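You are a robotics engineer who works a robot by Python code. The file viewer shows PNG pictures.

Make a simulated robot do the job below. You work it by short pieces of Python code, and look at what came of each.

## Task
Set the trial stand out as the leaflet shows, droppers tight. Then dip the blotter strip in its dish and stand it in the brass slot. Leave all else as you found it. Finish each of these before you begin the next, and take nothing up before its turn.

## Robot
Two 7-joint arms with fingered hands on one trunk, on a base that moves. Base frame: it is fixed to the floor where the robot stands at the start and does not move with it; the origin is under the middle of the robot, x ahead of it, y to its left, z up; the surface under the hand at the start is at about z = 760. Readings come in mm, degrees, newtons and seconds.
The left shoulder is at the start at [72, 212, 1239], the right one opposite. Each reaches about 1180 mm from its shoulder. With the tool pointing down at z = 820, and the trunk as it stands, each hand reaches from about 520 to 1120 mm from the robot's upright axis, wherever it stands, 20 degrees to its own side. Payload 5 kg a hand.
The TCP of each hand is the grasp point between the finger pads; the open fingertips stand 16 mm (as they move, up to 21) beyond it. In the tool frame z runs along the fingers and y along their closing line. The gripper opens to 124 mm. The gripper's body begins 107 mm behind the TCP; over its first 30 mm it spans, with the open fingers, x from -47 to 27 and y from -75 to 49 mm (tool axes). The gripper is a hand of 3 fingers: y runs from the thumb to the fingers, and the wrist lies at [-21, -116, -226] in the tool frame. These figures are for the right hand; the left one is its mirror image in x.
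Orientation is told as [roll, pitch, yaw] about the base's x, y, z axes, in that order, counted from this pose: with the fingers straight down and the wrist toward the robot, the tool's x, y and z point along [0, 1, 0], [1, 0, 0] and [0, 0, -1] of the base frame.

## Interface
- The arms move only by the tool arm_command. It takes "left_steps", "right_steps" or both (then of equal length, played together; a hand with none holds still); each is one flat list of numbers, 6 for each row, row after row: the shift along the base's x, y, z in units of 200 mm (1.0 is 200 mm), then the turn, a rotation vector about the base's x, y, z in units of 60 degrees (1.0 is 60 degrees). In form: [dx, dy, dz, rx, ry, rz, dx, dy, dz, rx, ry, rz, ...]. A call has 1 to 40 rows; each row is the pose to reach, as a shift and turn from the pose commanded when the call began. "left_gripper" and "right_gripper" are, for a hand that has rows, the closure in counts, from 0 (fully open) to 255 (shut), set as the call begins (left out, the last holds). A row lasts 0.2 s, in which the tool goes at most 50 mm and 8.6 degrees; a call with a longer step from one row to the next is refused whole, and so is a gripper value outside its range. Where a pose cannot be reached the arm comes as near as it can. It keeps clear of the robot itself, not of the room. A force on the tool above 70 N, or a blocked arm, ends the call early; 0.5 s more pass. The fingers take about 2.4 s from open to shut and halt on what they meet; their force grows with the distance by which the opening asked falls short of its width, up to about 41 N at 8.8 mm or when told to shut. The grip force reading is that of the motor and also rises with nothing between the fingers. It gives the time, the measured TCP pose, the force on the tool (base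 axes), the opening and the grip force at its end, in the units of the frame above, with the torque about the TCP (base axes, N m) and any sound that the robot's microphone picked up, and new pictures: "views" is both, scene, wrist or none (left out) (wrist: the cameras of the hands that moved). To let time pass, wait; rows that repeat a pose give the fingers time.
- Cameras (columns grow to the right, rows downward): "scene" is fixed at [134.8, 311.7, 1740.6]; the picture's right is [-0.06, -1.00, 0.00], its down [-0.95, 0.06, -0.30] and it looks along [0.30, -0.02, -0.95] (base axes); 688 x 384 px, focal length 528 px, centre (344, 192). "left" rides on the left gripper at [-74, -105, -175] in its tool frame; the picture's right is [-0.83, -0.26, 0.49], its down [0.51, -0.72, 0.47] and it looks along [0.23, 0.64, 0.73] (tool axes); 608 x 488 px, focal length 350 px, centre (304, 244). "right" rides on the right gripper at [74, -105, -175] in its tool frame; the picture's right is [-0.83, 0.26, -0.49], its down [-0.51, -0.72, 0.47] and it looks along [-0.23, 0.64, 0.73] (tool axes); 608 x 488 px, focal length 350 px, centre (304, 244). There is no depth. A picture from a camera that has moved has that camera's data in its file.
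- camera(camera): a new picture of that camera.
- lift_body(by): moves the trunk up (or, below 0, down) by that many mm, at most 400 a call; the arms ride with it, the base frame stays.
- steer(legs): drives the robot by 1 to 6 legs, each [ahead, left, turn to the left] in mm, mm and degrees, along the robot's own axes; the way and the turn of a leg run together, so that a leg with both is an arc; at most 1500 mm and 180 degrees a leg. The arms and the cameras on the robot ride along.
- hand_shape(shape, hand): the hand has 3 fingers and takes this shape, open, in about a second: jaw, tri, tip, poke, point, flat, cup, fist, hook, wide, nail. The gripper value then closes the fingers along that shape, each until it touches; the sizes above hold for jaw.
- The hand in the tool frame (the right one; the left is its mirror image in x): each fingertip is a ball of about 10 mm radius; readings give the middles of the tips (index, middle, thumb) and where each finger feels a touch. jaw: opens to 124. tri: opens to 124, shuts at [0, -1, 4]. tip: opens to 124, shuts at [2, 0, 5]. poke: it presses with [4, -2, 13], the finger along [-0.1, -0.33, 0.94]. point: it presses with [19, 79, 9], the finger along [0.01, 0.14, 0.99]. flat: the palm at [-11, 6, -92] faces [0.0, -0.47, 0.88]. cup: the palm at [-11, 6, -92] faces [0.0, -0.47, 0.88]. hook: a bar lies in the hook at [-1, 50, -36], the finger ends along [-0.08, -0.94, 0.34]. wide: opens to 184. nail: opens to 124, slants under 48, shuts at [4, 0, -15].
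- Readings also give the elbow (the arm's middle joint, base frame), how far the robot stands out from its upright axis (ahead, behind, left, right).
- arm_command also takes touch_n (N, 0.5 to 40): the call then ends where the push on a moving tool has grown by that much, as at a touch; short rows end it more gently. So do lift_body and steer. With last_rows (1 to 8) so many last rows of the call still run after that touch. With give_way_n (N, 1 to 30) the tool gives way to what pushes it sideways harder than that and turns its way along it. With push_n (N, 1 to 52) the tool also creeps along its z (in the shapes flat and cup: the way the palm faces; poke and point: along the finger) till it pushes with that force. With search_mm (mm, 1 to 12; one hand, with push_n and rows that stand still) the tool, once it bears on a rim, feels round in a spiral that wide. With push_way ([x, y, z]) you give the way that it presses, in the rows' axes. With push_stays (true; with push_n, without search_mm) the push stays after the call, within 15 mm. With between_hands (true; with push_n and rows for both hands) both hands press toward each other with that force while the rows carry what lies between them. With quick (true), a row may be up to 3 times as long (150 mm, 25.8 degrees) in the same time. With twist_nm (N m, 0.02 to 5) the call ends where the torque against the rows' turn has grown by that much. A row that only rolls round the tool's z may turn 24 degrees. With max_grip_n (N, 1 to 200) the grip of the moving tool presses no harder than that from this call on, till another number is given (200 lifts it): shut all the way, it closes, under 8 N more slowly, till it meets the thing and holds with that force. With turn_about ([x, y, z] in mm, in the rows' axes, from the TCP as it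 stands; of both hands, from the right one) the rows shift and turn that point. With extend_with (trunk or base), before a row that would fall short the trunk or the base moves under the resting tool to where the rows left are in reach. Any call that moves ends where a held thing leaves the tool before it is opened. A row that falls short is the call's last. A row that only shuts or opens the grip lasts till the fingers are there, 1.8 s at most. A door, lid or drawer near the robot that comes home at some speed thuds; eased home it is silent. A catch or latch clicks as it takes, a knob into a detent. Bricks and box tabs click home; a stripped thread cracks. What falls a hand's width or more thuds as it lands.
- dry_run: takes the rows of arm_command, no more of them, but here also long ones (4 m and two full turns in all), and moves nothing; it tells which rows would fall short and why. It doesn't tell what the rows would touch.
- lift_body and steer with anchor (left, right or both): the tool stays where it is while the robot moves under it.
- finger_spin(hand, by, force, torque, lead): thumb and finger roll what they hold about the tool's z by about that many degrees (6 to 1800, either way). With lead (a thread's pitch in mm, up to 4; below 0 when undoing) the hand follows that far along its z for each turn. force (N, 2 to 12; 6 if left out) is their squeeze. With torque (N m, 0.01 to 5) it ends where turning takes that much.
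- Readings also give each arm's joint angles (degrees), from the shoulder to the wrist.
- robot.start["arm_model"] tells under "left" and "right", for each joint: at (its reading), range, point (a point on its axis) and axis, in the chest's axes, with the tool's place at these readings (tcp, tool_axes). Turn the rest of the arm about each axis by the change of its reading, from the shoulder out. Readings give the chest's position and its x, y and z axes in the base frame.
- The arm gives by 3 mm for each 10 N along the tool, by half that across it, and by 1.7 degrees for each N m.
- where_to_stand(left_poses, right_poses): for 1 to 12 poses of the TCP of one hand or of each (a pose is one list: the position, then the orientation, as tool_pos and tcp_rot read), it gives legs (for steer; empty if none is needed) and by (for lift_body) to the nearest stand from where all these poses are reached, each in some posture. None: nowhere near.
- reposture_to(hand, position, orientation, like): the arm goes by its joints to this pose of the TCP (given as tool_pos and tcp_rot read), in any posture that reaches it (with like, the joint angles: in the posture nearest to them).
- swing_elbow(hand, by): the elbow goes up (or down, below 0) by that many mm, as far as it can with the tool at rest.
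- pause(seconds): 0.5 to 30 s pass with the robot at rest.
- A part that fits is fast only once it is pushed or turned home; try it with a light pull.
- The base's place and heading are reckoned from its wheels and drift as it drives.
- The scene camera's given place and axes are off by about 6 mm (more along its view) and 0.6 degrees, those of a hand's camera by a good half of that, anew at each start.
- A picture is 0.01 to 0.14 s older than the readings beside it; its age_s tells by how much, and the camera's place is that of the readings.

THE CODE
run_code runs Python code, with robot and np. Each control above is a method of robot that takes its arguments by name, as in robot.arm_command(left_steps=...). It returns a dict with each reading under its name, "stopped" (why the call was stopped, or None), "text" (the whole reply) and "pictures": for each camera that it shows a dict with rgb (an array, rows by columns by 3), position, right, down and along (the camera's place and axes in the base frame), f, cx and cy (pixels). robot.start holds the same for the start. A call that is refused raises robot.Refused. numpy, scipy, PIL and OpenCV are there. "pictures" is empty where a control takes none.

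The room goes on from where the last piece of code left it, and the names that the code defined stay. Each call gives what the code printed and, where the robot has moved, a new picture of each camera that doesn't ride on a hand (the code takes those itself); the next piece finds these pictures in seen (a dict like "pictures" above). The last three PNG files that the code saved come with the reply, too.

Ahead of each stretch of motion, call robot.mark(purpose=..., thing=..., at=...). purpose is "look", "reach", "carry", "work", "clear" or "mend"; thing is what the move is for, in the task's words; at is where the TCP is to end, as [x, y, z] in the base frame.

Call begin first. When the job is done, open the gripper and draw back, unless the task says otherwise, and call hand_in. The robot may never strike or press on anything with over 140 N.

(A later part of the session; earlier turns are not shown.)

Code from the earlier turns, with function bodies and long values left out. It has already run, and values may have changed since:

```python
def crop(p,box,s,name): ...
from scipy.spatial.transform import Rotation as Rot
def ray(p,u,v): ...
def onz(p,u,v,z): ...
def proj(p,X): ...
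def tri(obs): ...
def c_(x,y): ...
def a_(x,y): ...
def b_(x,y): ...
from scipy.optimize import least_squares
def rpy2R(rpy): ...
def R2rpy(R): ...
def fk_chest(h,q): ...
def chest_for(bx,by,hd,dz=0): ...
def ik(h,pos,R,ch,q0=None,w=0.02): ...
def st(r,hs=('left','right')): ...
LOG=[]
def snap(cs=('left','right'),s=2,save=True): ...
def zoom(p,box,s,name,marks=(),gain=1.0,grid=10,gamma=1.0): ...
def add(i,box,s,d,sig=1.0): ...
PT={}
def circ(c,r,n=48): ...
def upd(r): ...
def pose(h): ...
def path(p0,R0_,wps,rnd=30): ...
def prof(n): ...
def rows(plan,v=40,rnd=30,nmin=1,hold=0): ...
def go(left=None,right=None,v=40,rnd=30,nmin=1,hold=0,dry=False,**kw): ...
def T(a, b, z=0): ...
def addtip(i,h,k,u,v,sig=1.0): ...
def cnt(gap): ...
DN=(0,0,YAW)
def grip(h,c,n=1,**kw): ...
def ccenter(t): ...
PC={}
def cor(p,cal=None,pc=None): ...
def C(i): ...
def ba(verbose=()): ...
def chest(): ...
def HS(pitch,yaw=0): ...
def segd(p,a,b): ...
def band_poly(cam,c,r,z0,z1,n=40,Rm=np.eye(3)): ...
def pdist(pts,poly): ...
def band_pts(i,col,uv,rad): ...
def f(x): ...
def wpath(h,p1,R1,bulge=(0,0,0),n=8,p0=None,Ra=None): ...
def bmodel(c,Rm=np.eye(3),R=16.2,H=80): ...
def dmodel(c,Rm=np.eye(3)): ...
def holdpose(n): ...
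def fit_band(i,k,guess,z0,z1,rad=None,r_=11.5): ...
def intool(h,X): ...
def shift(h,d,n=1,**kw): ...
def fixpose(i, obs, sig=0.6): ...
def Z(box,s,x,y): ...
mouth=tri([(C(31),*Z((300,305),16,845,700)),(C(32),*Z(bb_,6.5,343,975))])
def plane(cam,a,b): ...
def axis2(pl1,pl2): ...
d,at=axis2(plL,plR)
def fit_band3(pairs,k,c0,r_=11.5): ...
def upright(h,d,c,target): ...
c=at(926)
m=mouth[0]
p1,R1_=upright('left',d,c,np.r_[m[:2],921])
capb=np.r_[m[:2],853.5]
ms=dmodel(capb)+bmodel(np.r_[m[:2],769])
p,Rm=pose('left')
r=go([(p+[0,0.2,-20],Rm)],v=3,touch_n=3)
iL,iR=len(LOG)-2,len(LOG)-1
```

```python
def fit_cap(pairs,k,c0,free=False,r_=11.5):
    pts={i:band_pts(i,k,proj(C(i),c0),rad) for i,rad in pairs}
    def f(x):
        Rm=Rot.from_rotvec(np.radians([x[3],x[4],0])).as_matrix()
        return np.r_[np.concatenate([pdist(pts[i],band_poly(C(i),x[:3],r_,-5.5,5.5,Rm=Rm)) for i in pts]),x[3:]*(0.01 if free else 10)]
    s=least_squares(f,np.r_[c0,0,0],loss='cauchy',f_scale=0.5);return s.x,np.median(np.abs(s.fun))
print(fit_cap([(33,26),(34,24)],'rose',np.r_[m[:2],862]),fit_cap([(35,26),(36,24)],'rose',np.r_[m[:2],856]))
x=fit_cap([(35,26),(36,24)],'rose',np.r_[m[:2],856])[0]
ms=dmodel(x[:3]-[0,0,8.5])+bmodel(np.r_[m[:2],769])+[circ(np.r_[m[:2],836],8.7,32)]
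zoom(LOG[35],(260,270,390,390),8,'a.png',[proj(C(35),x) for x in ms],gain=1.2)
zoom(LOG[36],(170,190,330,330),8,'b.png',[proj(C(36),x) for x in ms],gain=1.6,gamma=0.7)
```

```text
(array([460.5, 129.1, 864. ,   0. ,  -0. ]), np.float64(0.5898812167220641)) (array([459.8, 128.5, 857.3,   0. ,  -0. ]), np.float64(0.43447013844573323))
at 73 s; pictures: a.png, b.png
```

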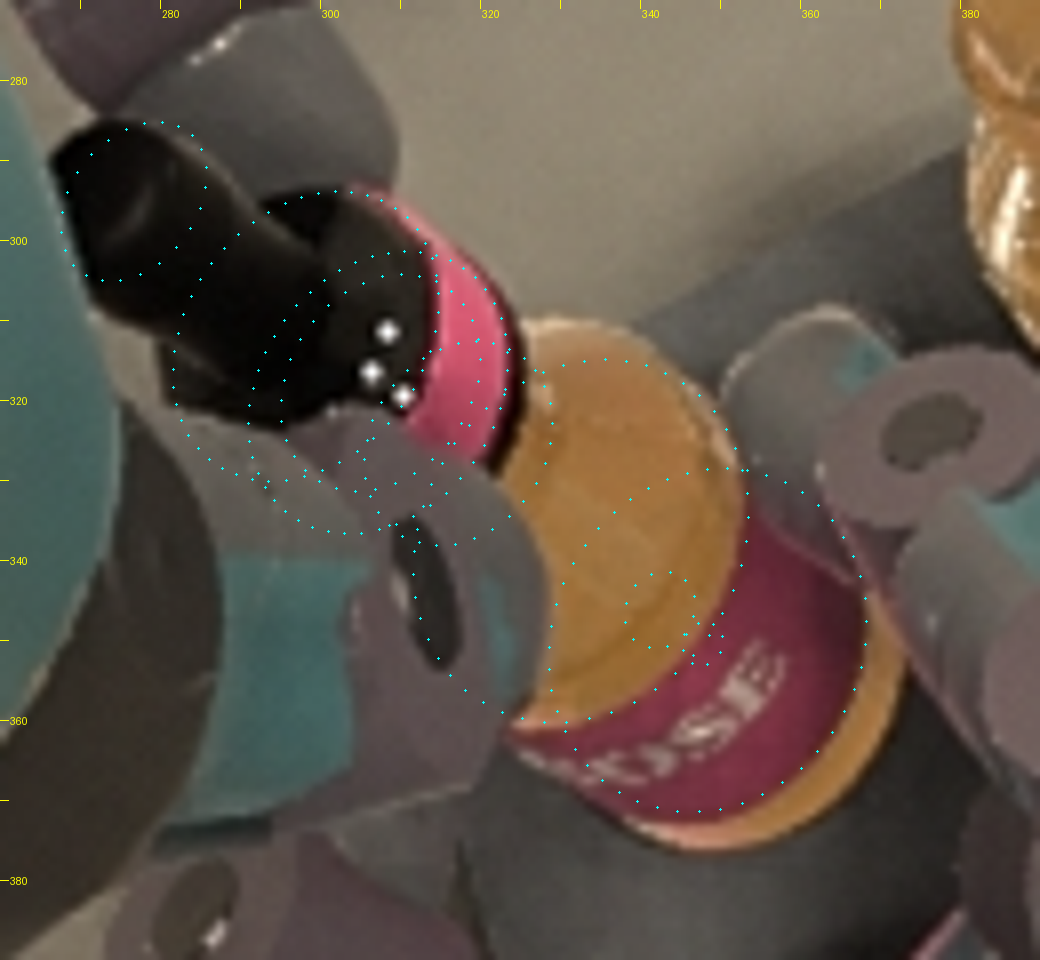

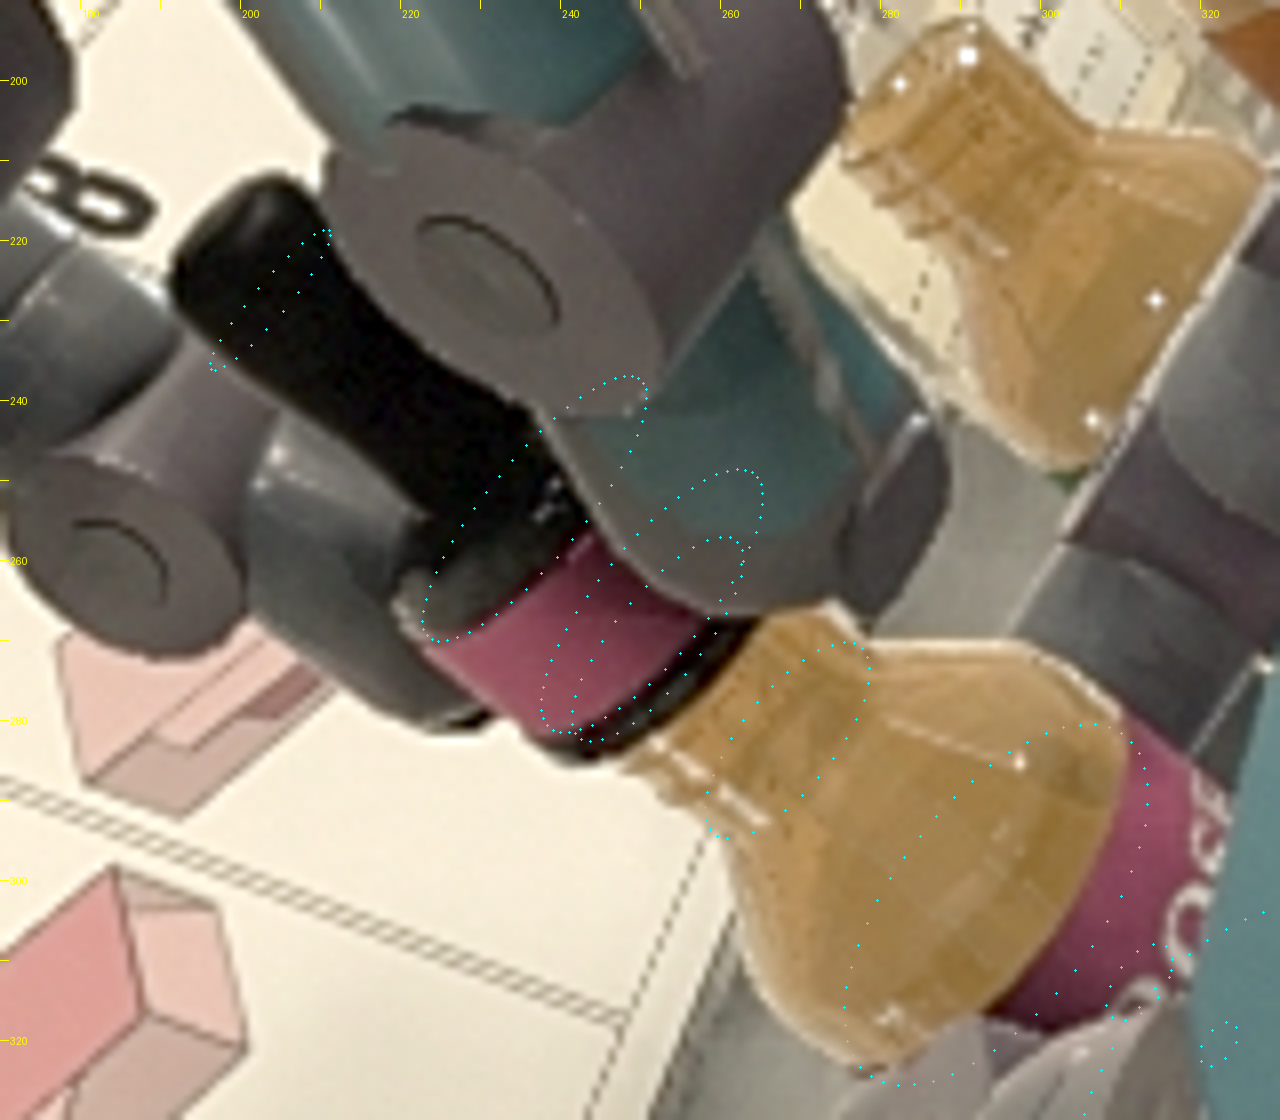

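```python
robot.mark(purpose='work',thing='rose dropper',at=(pose('left')[0]-[0,0,9]).tolist())
r=upd(robot.finger_spin(hand='left',by=360,force=6,torque=0.1,lead=3))
print(r['text'])
def capcheck(k,zg,mm,pc=None):
    o=snap(save=False); iL,iR=len(LOG)-2,len(LOG)-1
    if pc is not None: PC[iR]=pc
    x,e=fit_cap([(iL,26),(iR,24)],k,np.r_[mm[:2],zg]);print('band centre',x[:3],round(e,2))
    ms=dmodel(np.r_[mm[:2],x[2]-8.5])[:3]+bmodel(np.r_[mm[:2],769])[:2]
    zoom(LOG[iL],(250,260,400,400),7,'a.png',[proj(C(iL),x) for x in ms],gain=1.2)
    zoom(LOG[iR],(170,190,340,340),7,'b.png',[proj(C(iR),x) for x in ms],gain=1.6,gamma=0.8)
capcheck('rose',854,m,PC[32])
```

```text
clock: 95.2
left_tool_pos: [458.8, 128.7, 860.3]
left_tcp_rot: [-0.8, -4.1, 6.3]
left_wrist_force: [-0.1, 0.3, -0.7]
left_torque: [-0.05, 0.0, 0.01]
left_finger_gap: 31.9
left_finger_force: 0.1
left_shape: tip
left_fingertips: [[-2.9, 23.3, 3.5], [12.7, -2.8, -60.9], [0.6, -23.5, 2.9]]
left_joint angles: [79.7, 24.9, -68.7, 112.9, 19.9, -92.6, 70.8]
left_elbow: [154.4, 535.0, 975.1]
right_tool_pos: [456.8, 127.9, 810.5]
right_tcp_rot: [75.3, -0.1, -83.4]
right_wrist_force: [1.0, 0.1, 0.3]
right_torque: [0.01, 0.0, -0.01]
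right_finger_gap: 26.7
right_finger_force: 19.9
right_shape: tip
right_fingertips: [[2.6, 21.9, 5.0], [-12.6, -3.0, -70.3], [0.6, -24.4, 3.1]]
right_touch: [[1.3, 14.8, 4.1], -, [1.0, -18.7, 4.7]]
right_joint angles: [36.2, 9.5, -46.3, 104.9, -64.5, -90.0, 156.7]
right_elbow: [-30.2, -140.5, 773.8]
trunk travel left (down, up): [-435.0, 129.0]
robot x, y, heading: [-233.4, 103.5, 6.7]
stands out: [746.0, 260.0, 466.0, 346.0]
chest position: [-180.3, 110.1, 1249.6]
chest axes: [[0.8842, 0.1048, -0.4552], [-0.1177, 0.993, 0.0], [0.452, 0.0536, 0.8904]]
fingers rolled: 360.0
strokes: 11
left idx 37
right idx 38
band centre [462.7 130.2 854.4] 3.74
at 95 s; pictures: scene, a.png, b.png
```

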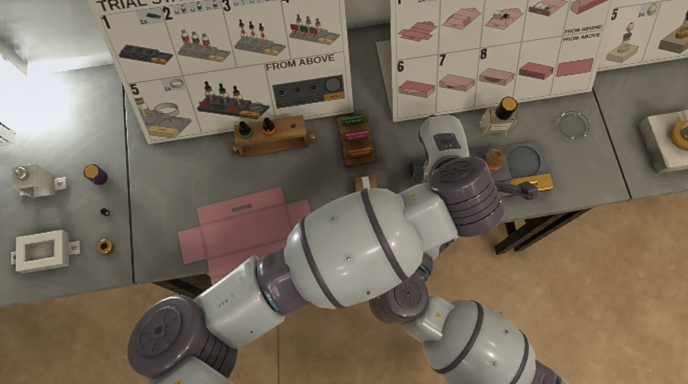

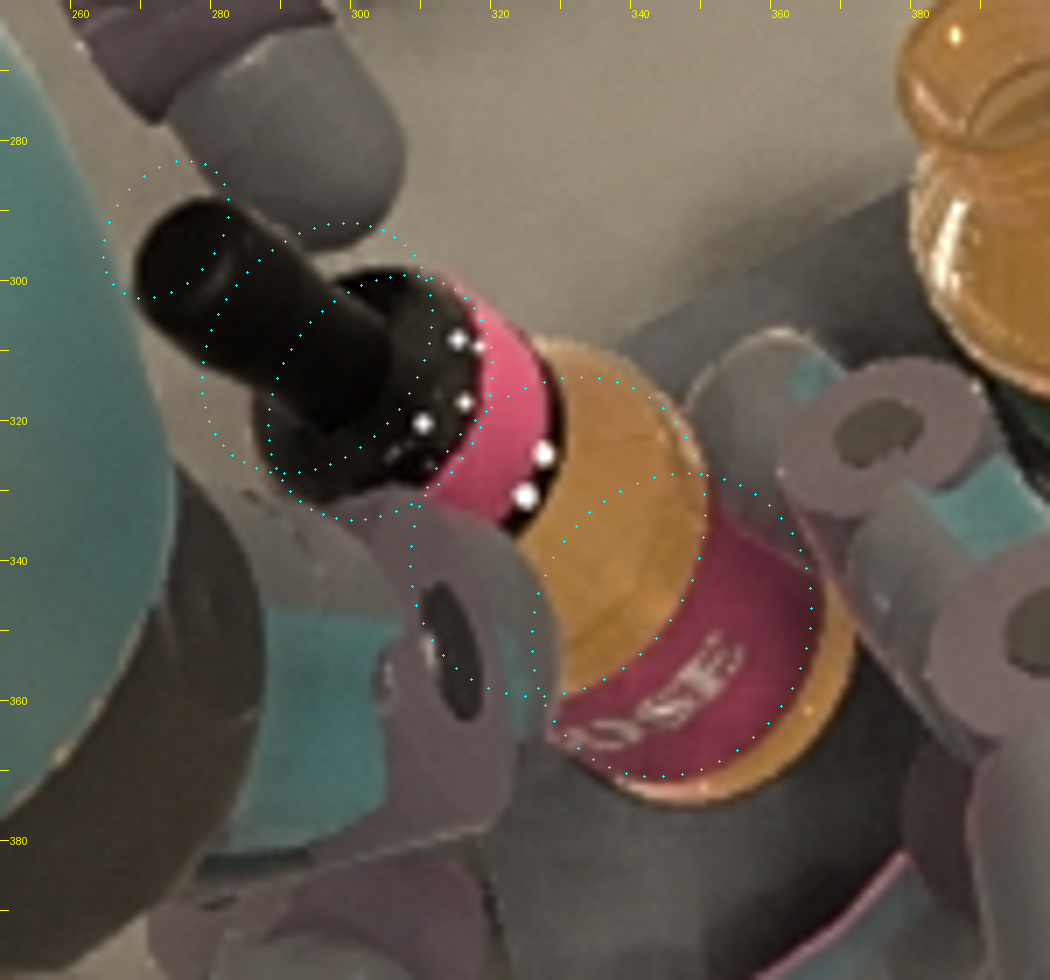

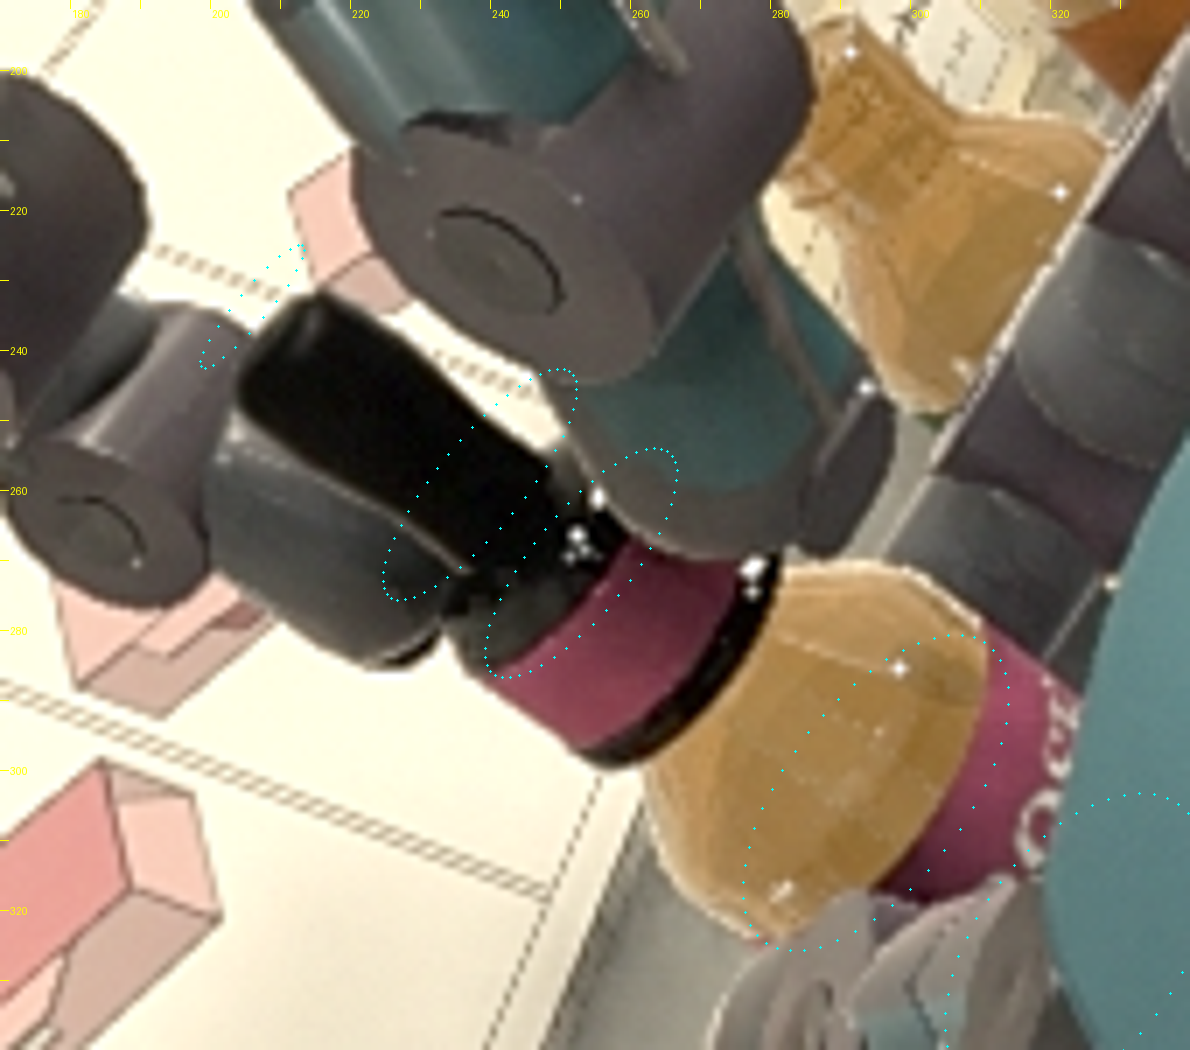

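```python
x,e=fit_cap([(37,26),(38,24)],'rose',np.r_[m[:2],844.5]);print(x,e)
ms=dmodel(x[:3]-[0,0,8.5])[:3]+[circ(np.r_[m[:2],836],8.7,32)]
zoom(LOG[37],(250,260,400,400),7,'a.png',[proj(C(37),q) for q in ms],gain=1.2)
zoom(LOG[38],(170,190,340,340),7,'b.png',[proj(C(38),q) for q in ms],gain=1.6,gamma=0.8)
print(intool('left',x[:3]))
```

```text
[462.3 129.4 845.1   0.   -0. ] 0.49471811188617476
[ 0.5  2.5 15.4]
at 95 s; pictures: a.png, b.png
```

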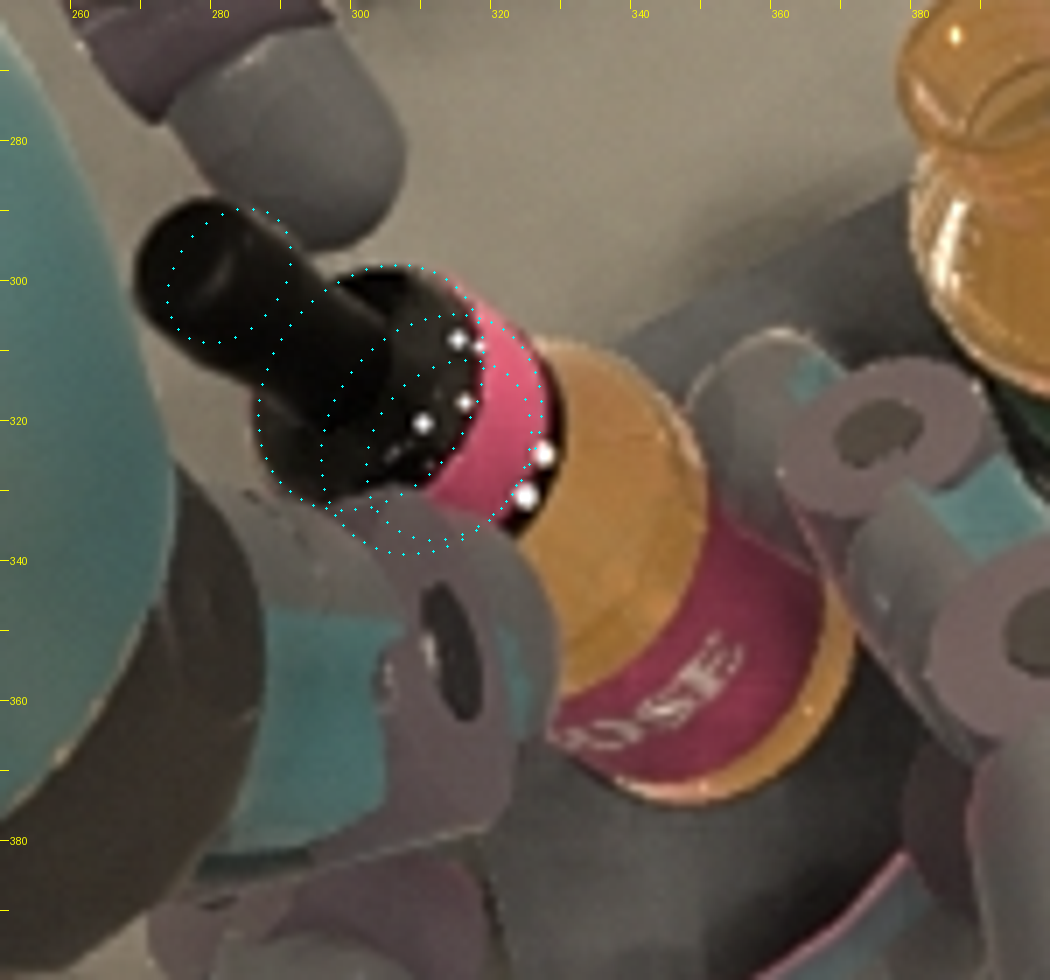

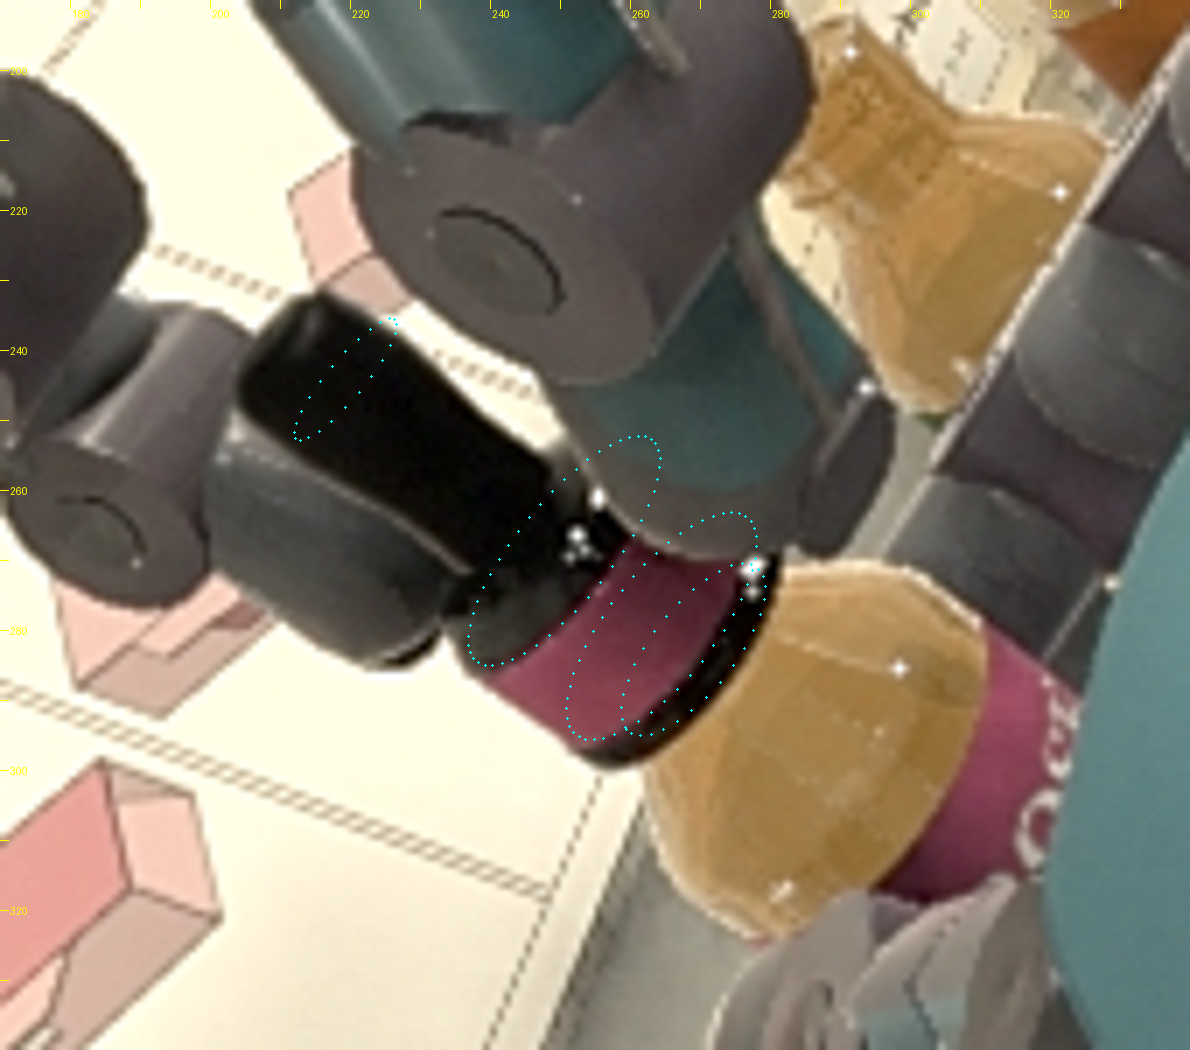

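```python
g=np.r_[x[:2],850]-T(0.3,-0.6)
robot.mark(purpose='work',thing='rose dropper',at=g.tolist())
r=go([(g,DN)],v=8,touch_n=5)
r=upd(robot.finger_spin(hand='left',by=720,force=8,torque=0.12,lead=2.5))
print(r['text'])
capcheck('rose',843.5,m,PC[32])
```

```text
t 96.5 stopped None
left [462.2, 130.7, 851.1] [-0.2, -0.4, 6.3] F [-0.1, 0.6, -0.4] T [0.0, 0.0, 0.0] gap 27.7 gf 0.1 q [79.9, 24.1, -67.8, 110.4, 23.5, -93.1, 69.1]
  > right_touch: [[1.6, 15.0, 3.6], -, [1.4, -17.4, 4.2]]
clock: 133.5
left_tool_pos: [463.9, 130.5, 851.8]
left_tcp_rot: [1.1, -0.5, -43.6]
left_wrist_force: [-0.4, -0.1, 0.7]
left_mean force: [0.17, -0.02, 0.15]
left_torque: [0.01, 0.01, 0.03]
left_finger_gap: 29.2
left_finger_force: 0.1
left_shape: tip
left_fingertips: [[-2.4, 25.0, 4.8], [11.9, -5.0, -57.8], [-0.7, -24.8, 2.9]]
left_joint angles: [83.7, 32.0, -68.6, 106.6, 51.7, -64.0, 18.2]
left_elbow: [143.1, 589.5, 1017.8]
right_tool_pos: [456.8, 127.8, 810.2]
right_tcp_rot: [75.3, -0.1, -83.4]
right_wrist_force: [0.5, 0.5, -0.4]
right_mean force: [-0.25, 0.28, -0.11]
right_torque: [0.02, 0.04, 0.02]
right_finger_gap: 26.7
right_finger_force: 19.9
right_shape: tip
right_fingertips: [[3.2, 22.7, 4.7], [-12.6, -3.0, -70.3], [1.2, -24.5, 3.4]]
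right_touch: [[1.3, 15.9, 3.7], -, [2.1, -16.5, 4.1]]
right_joint angles: [36.2, 9.5, -46.3, 104.9, -64.5, -90.0, 156.7]
right_elbow: [-30.2, -140.5, 773.8]
trunk travel left (down, up): [-435.0, 129.0]
robot x, y, heading: [-233.4, 103.5, 6.7]
stands out: [750.0, 260.0, 523.0, 346.0]
chest position: [-180.2, 110.1, 1249.6]
chest axes: [[0.8842, 0.1048, -0.4552], [-0.1177, 0.9931, 0.0], [0.4521, 0.0536, 0.8904]]
fingers rolled: 338.0
strokes: 10
stopped: the twist at the wrist rose to the torque asked for
left idx 39
right idx 40
band centre [463.2 129.2 846.2] 0.36
at 134 s; pictures: scene, a.png, b.png
```

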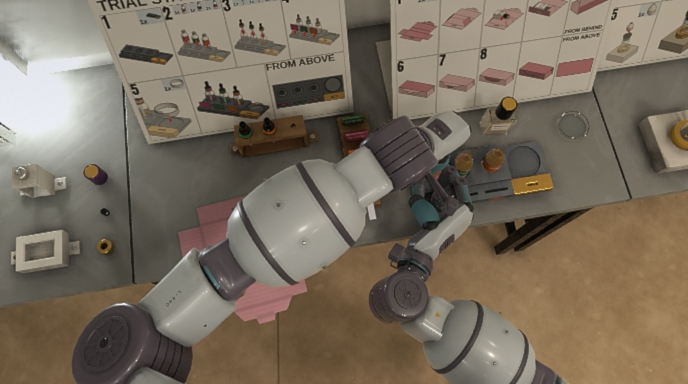

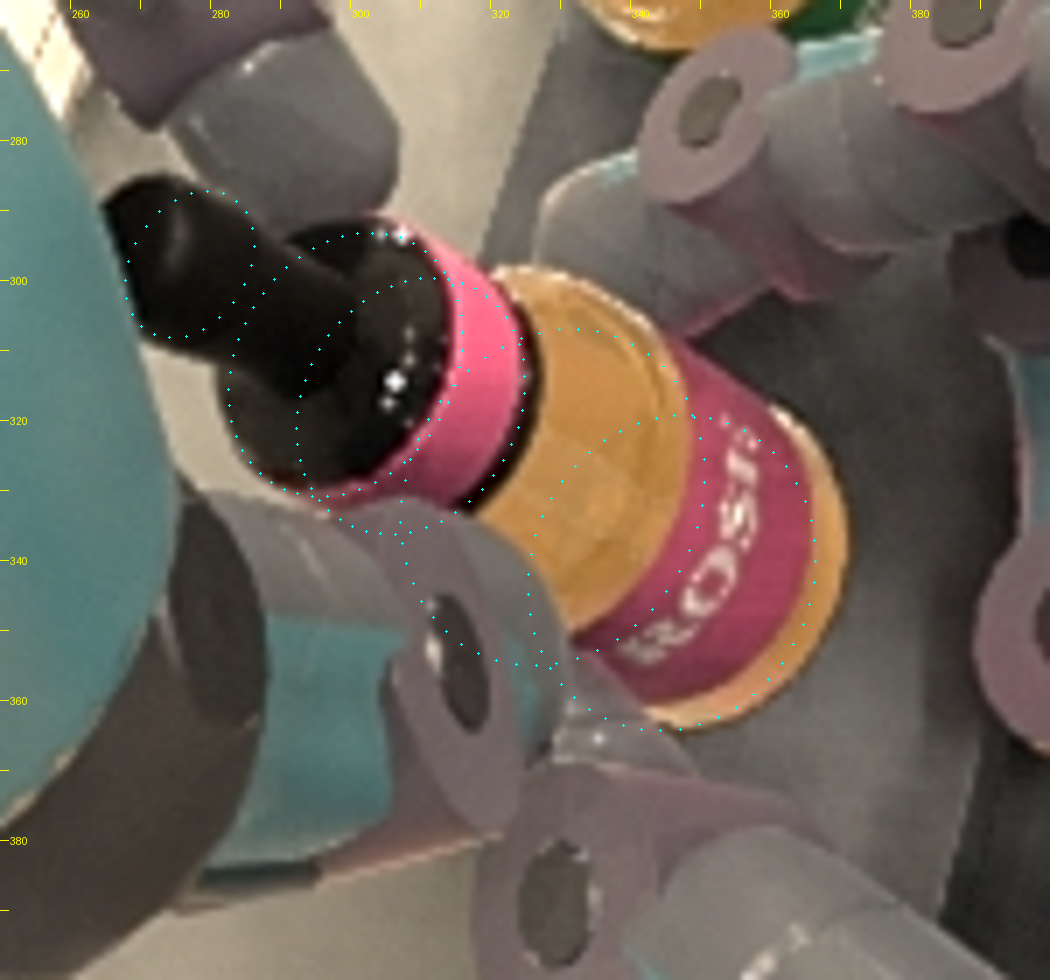

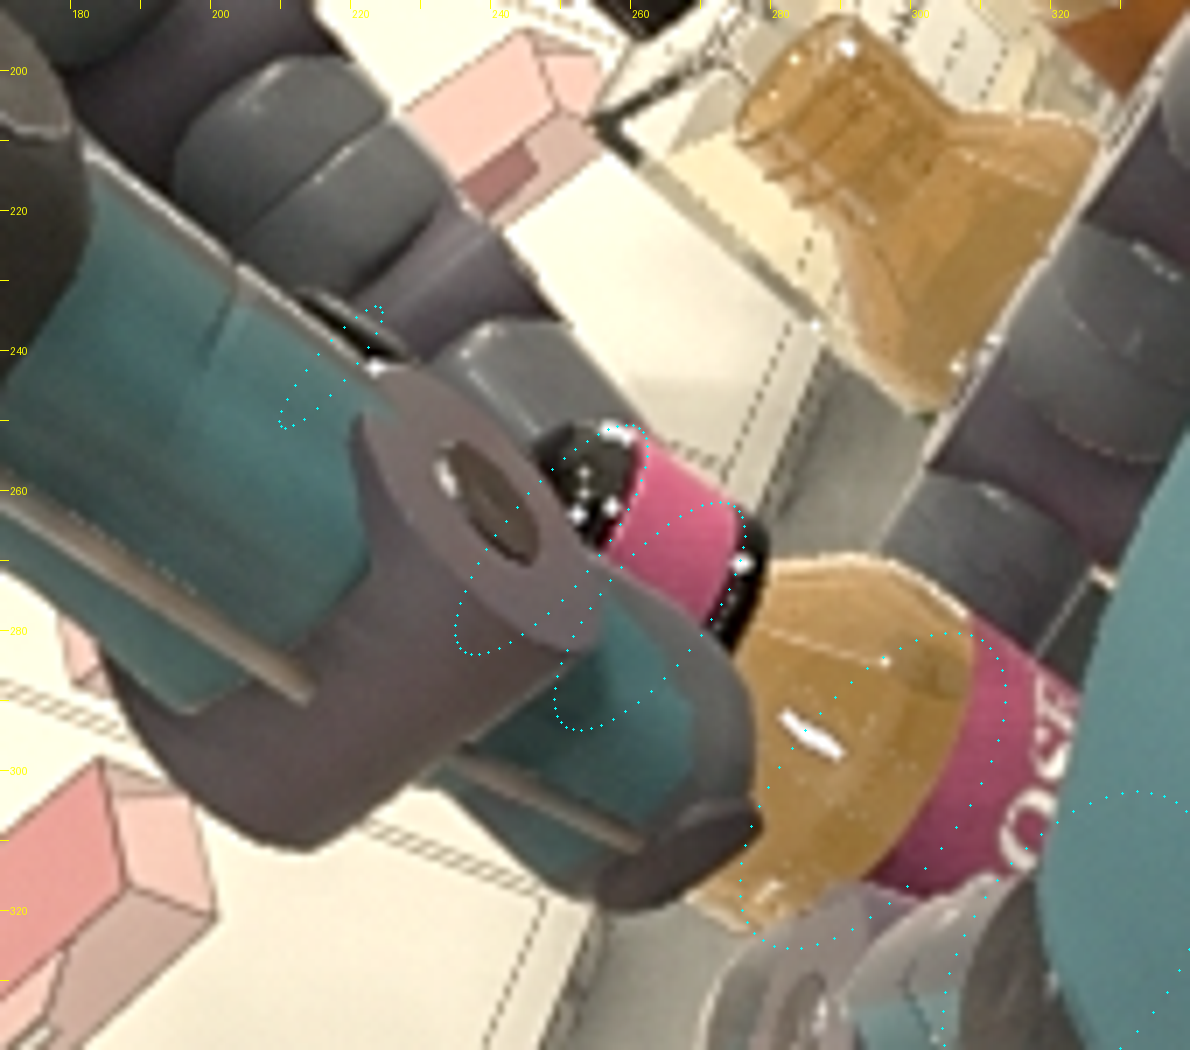

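```python
def twist(h,deg,step=2,dz=0,**kw):
    p,Rm=pose(h); n=int(abs(deg)/step); rs=[]
    for i in range(1,n+1): rs+=[0,0,dz*i/n/200]+list(np.array([0,0,-1.])*np.sign(deg)*step*i/60)
    r=upd(robot.arm_command(**{h+'_steps':[float(v) for v in rs]},**kw)); st(r); print(r[h+'_fingertips'],r.get(h+'_touch'),r['right_fingertips'],r.get('right_touch'),[l for l in r['text'].split('\n') if 'sound' in l or 'heard' in l]); return r
r=shift('left',(0,0,-1),n=3,left_gripper=255,max_grip_n=24)
r=twist('left',24,twist_nm=0.28)
print(r['text'])
capcheck('rose',845.5,m,PC[32])
```

```text
t 134.6 stopped None
left [463.9, 131.1, 850.5] [1.1, -0.6, -43.6] F [2.0, 0.3, -0.2] T [-0.04, -0.06, 0.05] gap 18.7 gf 24.2 q [83.7, 32.0, -68.6, 106.5, 51.6, -63.9, 18.2]
[[-3.7, 16.5, 4.5], [11.8, -4.3, -60.5], [0.4, -20.1, 3.2]] [[-5.7, 10.8, 4.9], None, [-2.8, -12.4, 3.5]] []
t 137.3 stopped None
left [464.0, 130.7, 850.3] [1.0, -0.6, -66.7] F [2.6, -2.1, 0.4] T [-0.07, -0.07, 0.21] gap 17.6 gf 23.5 q [86.1, 31.8, -69.1, 100.0, 72.2, -60.4, -13.6]
right [455.0, 126.9, 810.0] [75.4, -0.1, -83.7] F [-1.8, 1.6, -0.1] T [0.0, -0.06, -0.2] gap 27.0 gf 19.7 q [36.1, 9.4, -46.3, 104.8, -64.7, -90.3, 156.8]
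[[-2.5, 16.6, 6.1], [11.5, -3.2, -70.7], [-3.3, -20.1, 3.4]] [[-1.9, 11.5, 5.0], None, [-4.4, -12.3, 3.6]] [[2.5, 21.9, 5.1], [-12.6, -3.0, -70.3], [1.2, -24.4, 2.7]] [[2.5, 14.7, 4.4], None, [2.4, -17.5, 3.8]] []
clock: 137.3
left_tool_pos: [464.0, 130.7, 850.3]
left_tcp_rot: [1.0, -0.6, -66.7]
left_wrist_force: [2.6, -2.1, 0.4]
left_torque: [-0.07, -0.07, 0.21]
left_finger_gap: 17.6
left_finger_force: 23.5
left_shape: tip
left_fingertips: [[-2.5, 16.6, 6.1], [11.5, -3.2, -70.7], [-3.3, -20.1, 3.4]]
left_touch: [[-1.9, 11.5, 5.0], -, [-4.4, -12.3, 3.6]]
left_joint angles: [86.1, 31.8, -69.1, 100.0, 72.2, -60.4, -13.6]
left_elbow: [153.7, 587.8, 1033.2]
right_tool_pos: [455.0, 126.9, 810.0]
right_tcp_rot: [75.4, -0.1, -83.7]
right_wrist_force: [-1.8, 1.6, -0.1]
right_torque: [0.0, -0.06, -0.2]
right_finger_gap: 27.0
right_finger_force: 19.7
right_shape: tip
right_fingertips: [[2.5, 21.9, 5.1], [-12.6, -3.0, -70.3], [1.2, -24.4, 2.7]]
right_touch: [[2.5, 14.7, 4.4], -, [2.4, -17.5, 3.8]]
right_joint angles: [36.1, 9.4, -46.3, 104.8, -64.7, -90.3, 156.8]
right_elbow: [-30.0, -140.9, 773.2]
left joints allow a turn about the tool's z of: [160.0, -170.0]
trunk travel left (down, up): [-435.0, 129.0]
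robot x, y, heading: [-233.4, 103.5, 6.7]
stands out: [743.0, 260.0, 524.0, 345.0]
chest position: [-180.3, 110.2, 1249.6]
chest axes: [[0.8842, 0.1048, -0.4552], [-0.1177, 0.993, 0.0], [0.452, 0.0536, 0.8904]]
left idx 41
right idx 42
band centre [461.  128.5 845.7] 0.3
at 137 s; pictures: scene, a.png, b.png
```

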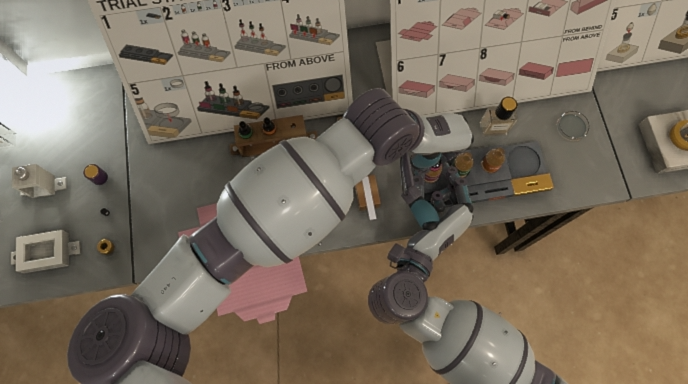

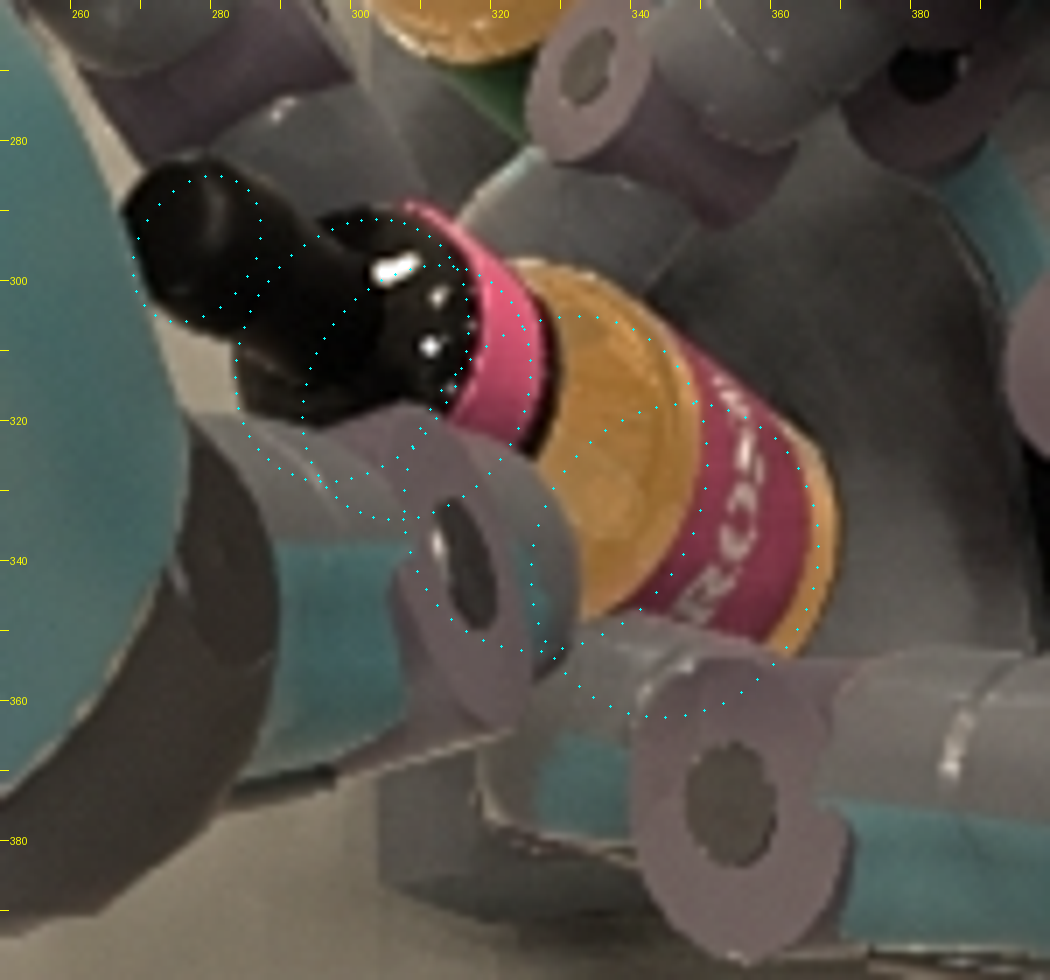

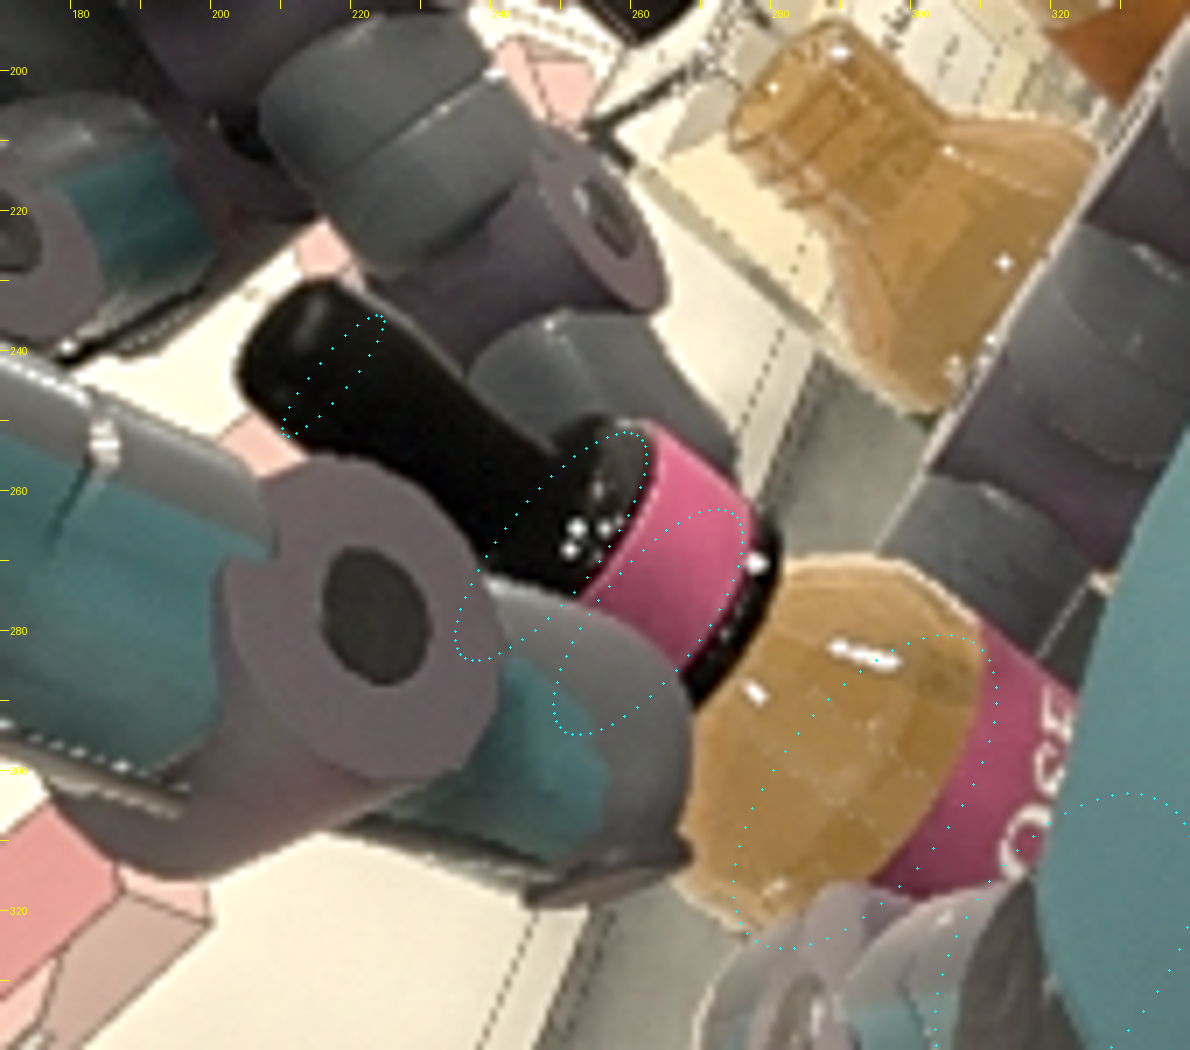

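```python
r=upd(robot.arm_command(left_steps=[0.]*12,right_steps=[0.]*12,left_gripper=255,right_gripper=255,max_grip_n=40)); st(r)
r=twist('left',14,step=2,twist_nm=0.14)
capcheck('rose',845.5,m,PC[32])
```

```text
t 138.1 stopped None
left [463.2, 130.7, 849.5] [1.0, -0.7, -67.0] F [2.5, 0.2, 0.0] T [-0.07, -0.08, 0.18] gap 15.3 gf 40.0 q [86.1, 31.8, -69.0, 100.0, 72.3, -60.3, -13.9]
right [455.3, 126.7, 810.1] [75.4, 0.0, -83.7] F [-2.2, 0.7, 0.2] T [0.07, 0.02, -0.16] gap 24.2 gf 40.0 q [36.1, 9.4, -46.3, 104.8, -64.6, -90.2, 156.8]
t 140.6 stopped stopped in row 7 (left hand): the torque grew by the amount asked; the commanded pose is now the measured one
left [463.4, 130.9, 849.4] [1.2, -1.1, -78.8] F [1.1, -1.9, -0.2] T [-0.09, -0.06, 0.32] gap 14.6 gf 40.0 q [87.2, 30.7, -69.2, 95.9, 82.2, -62.3, -30.1]
right [455.1, 126.9, 810.2] [75.4, 0.1, -84.4] F [-1.1, 0.5, -0.6] T [0.03, 0.0, -0.31] gap 23.9 gf 39.9 q [36.2, 9.0, -46.2, 104.4, -65.0, -90.8, 156.9]
[[-2.2, 18.2, 5.0], [11.5, -3.2, -70.7], [-2.2, -17.9, 2.8]] [[-1.4, 12.0, 5.1], None, [-2.5, -11.0, 2.3]] [[2.1, 20.1, 4.6], [-12.6, -3.0, -70.3], [0.5, -25.1, 3.6]] [[1.7, 15.0, 4.0], None, [1.9, -18.4, 3.6]] []
left idx 43
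right idx 44
band centre [461.2 129.1 846.2] 0.34
at 141 s; pictures: scene, a.png, b.png
```

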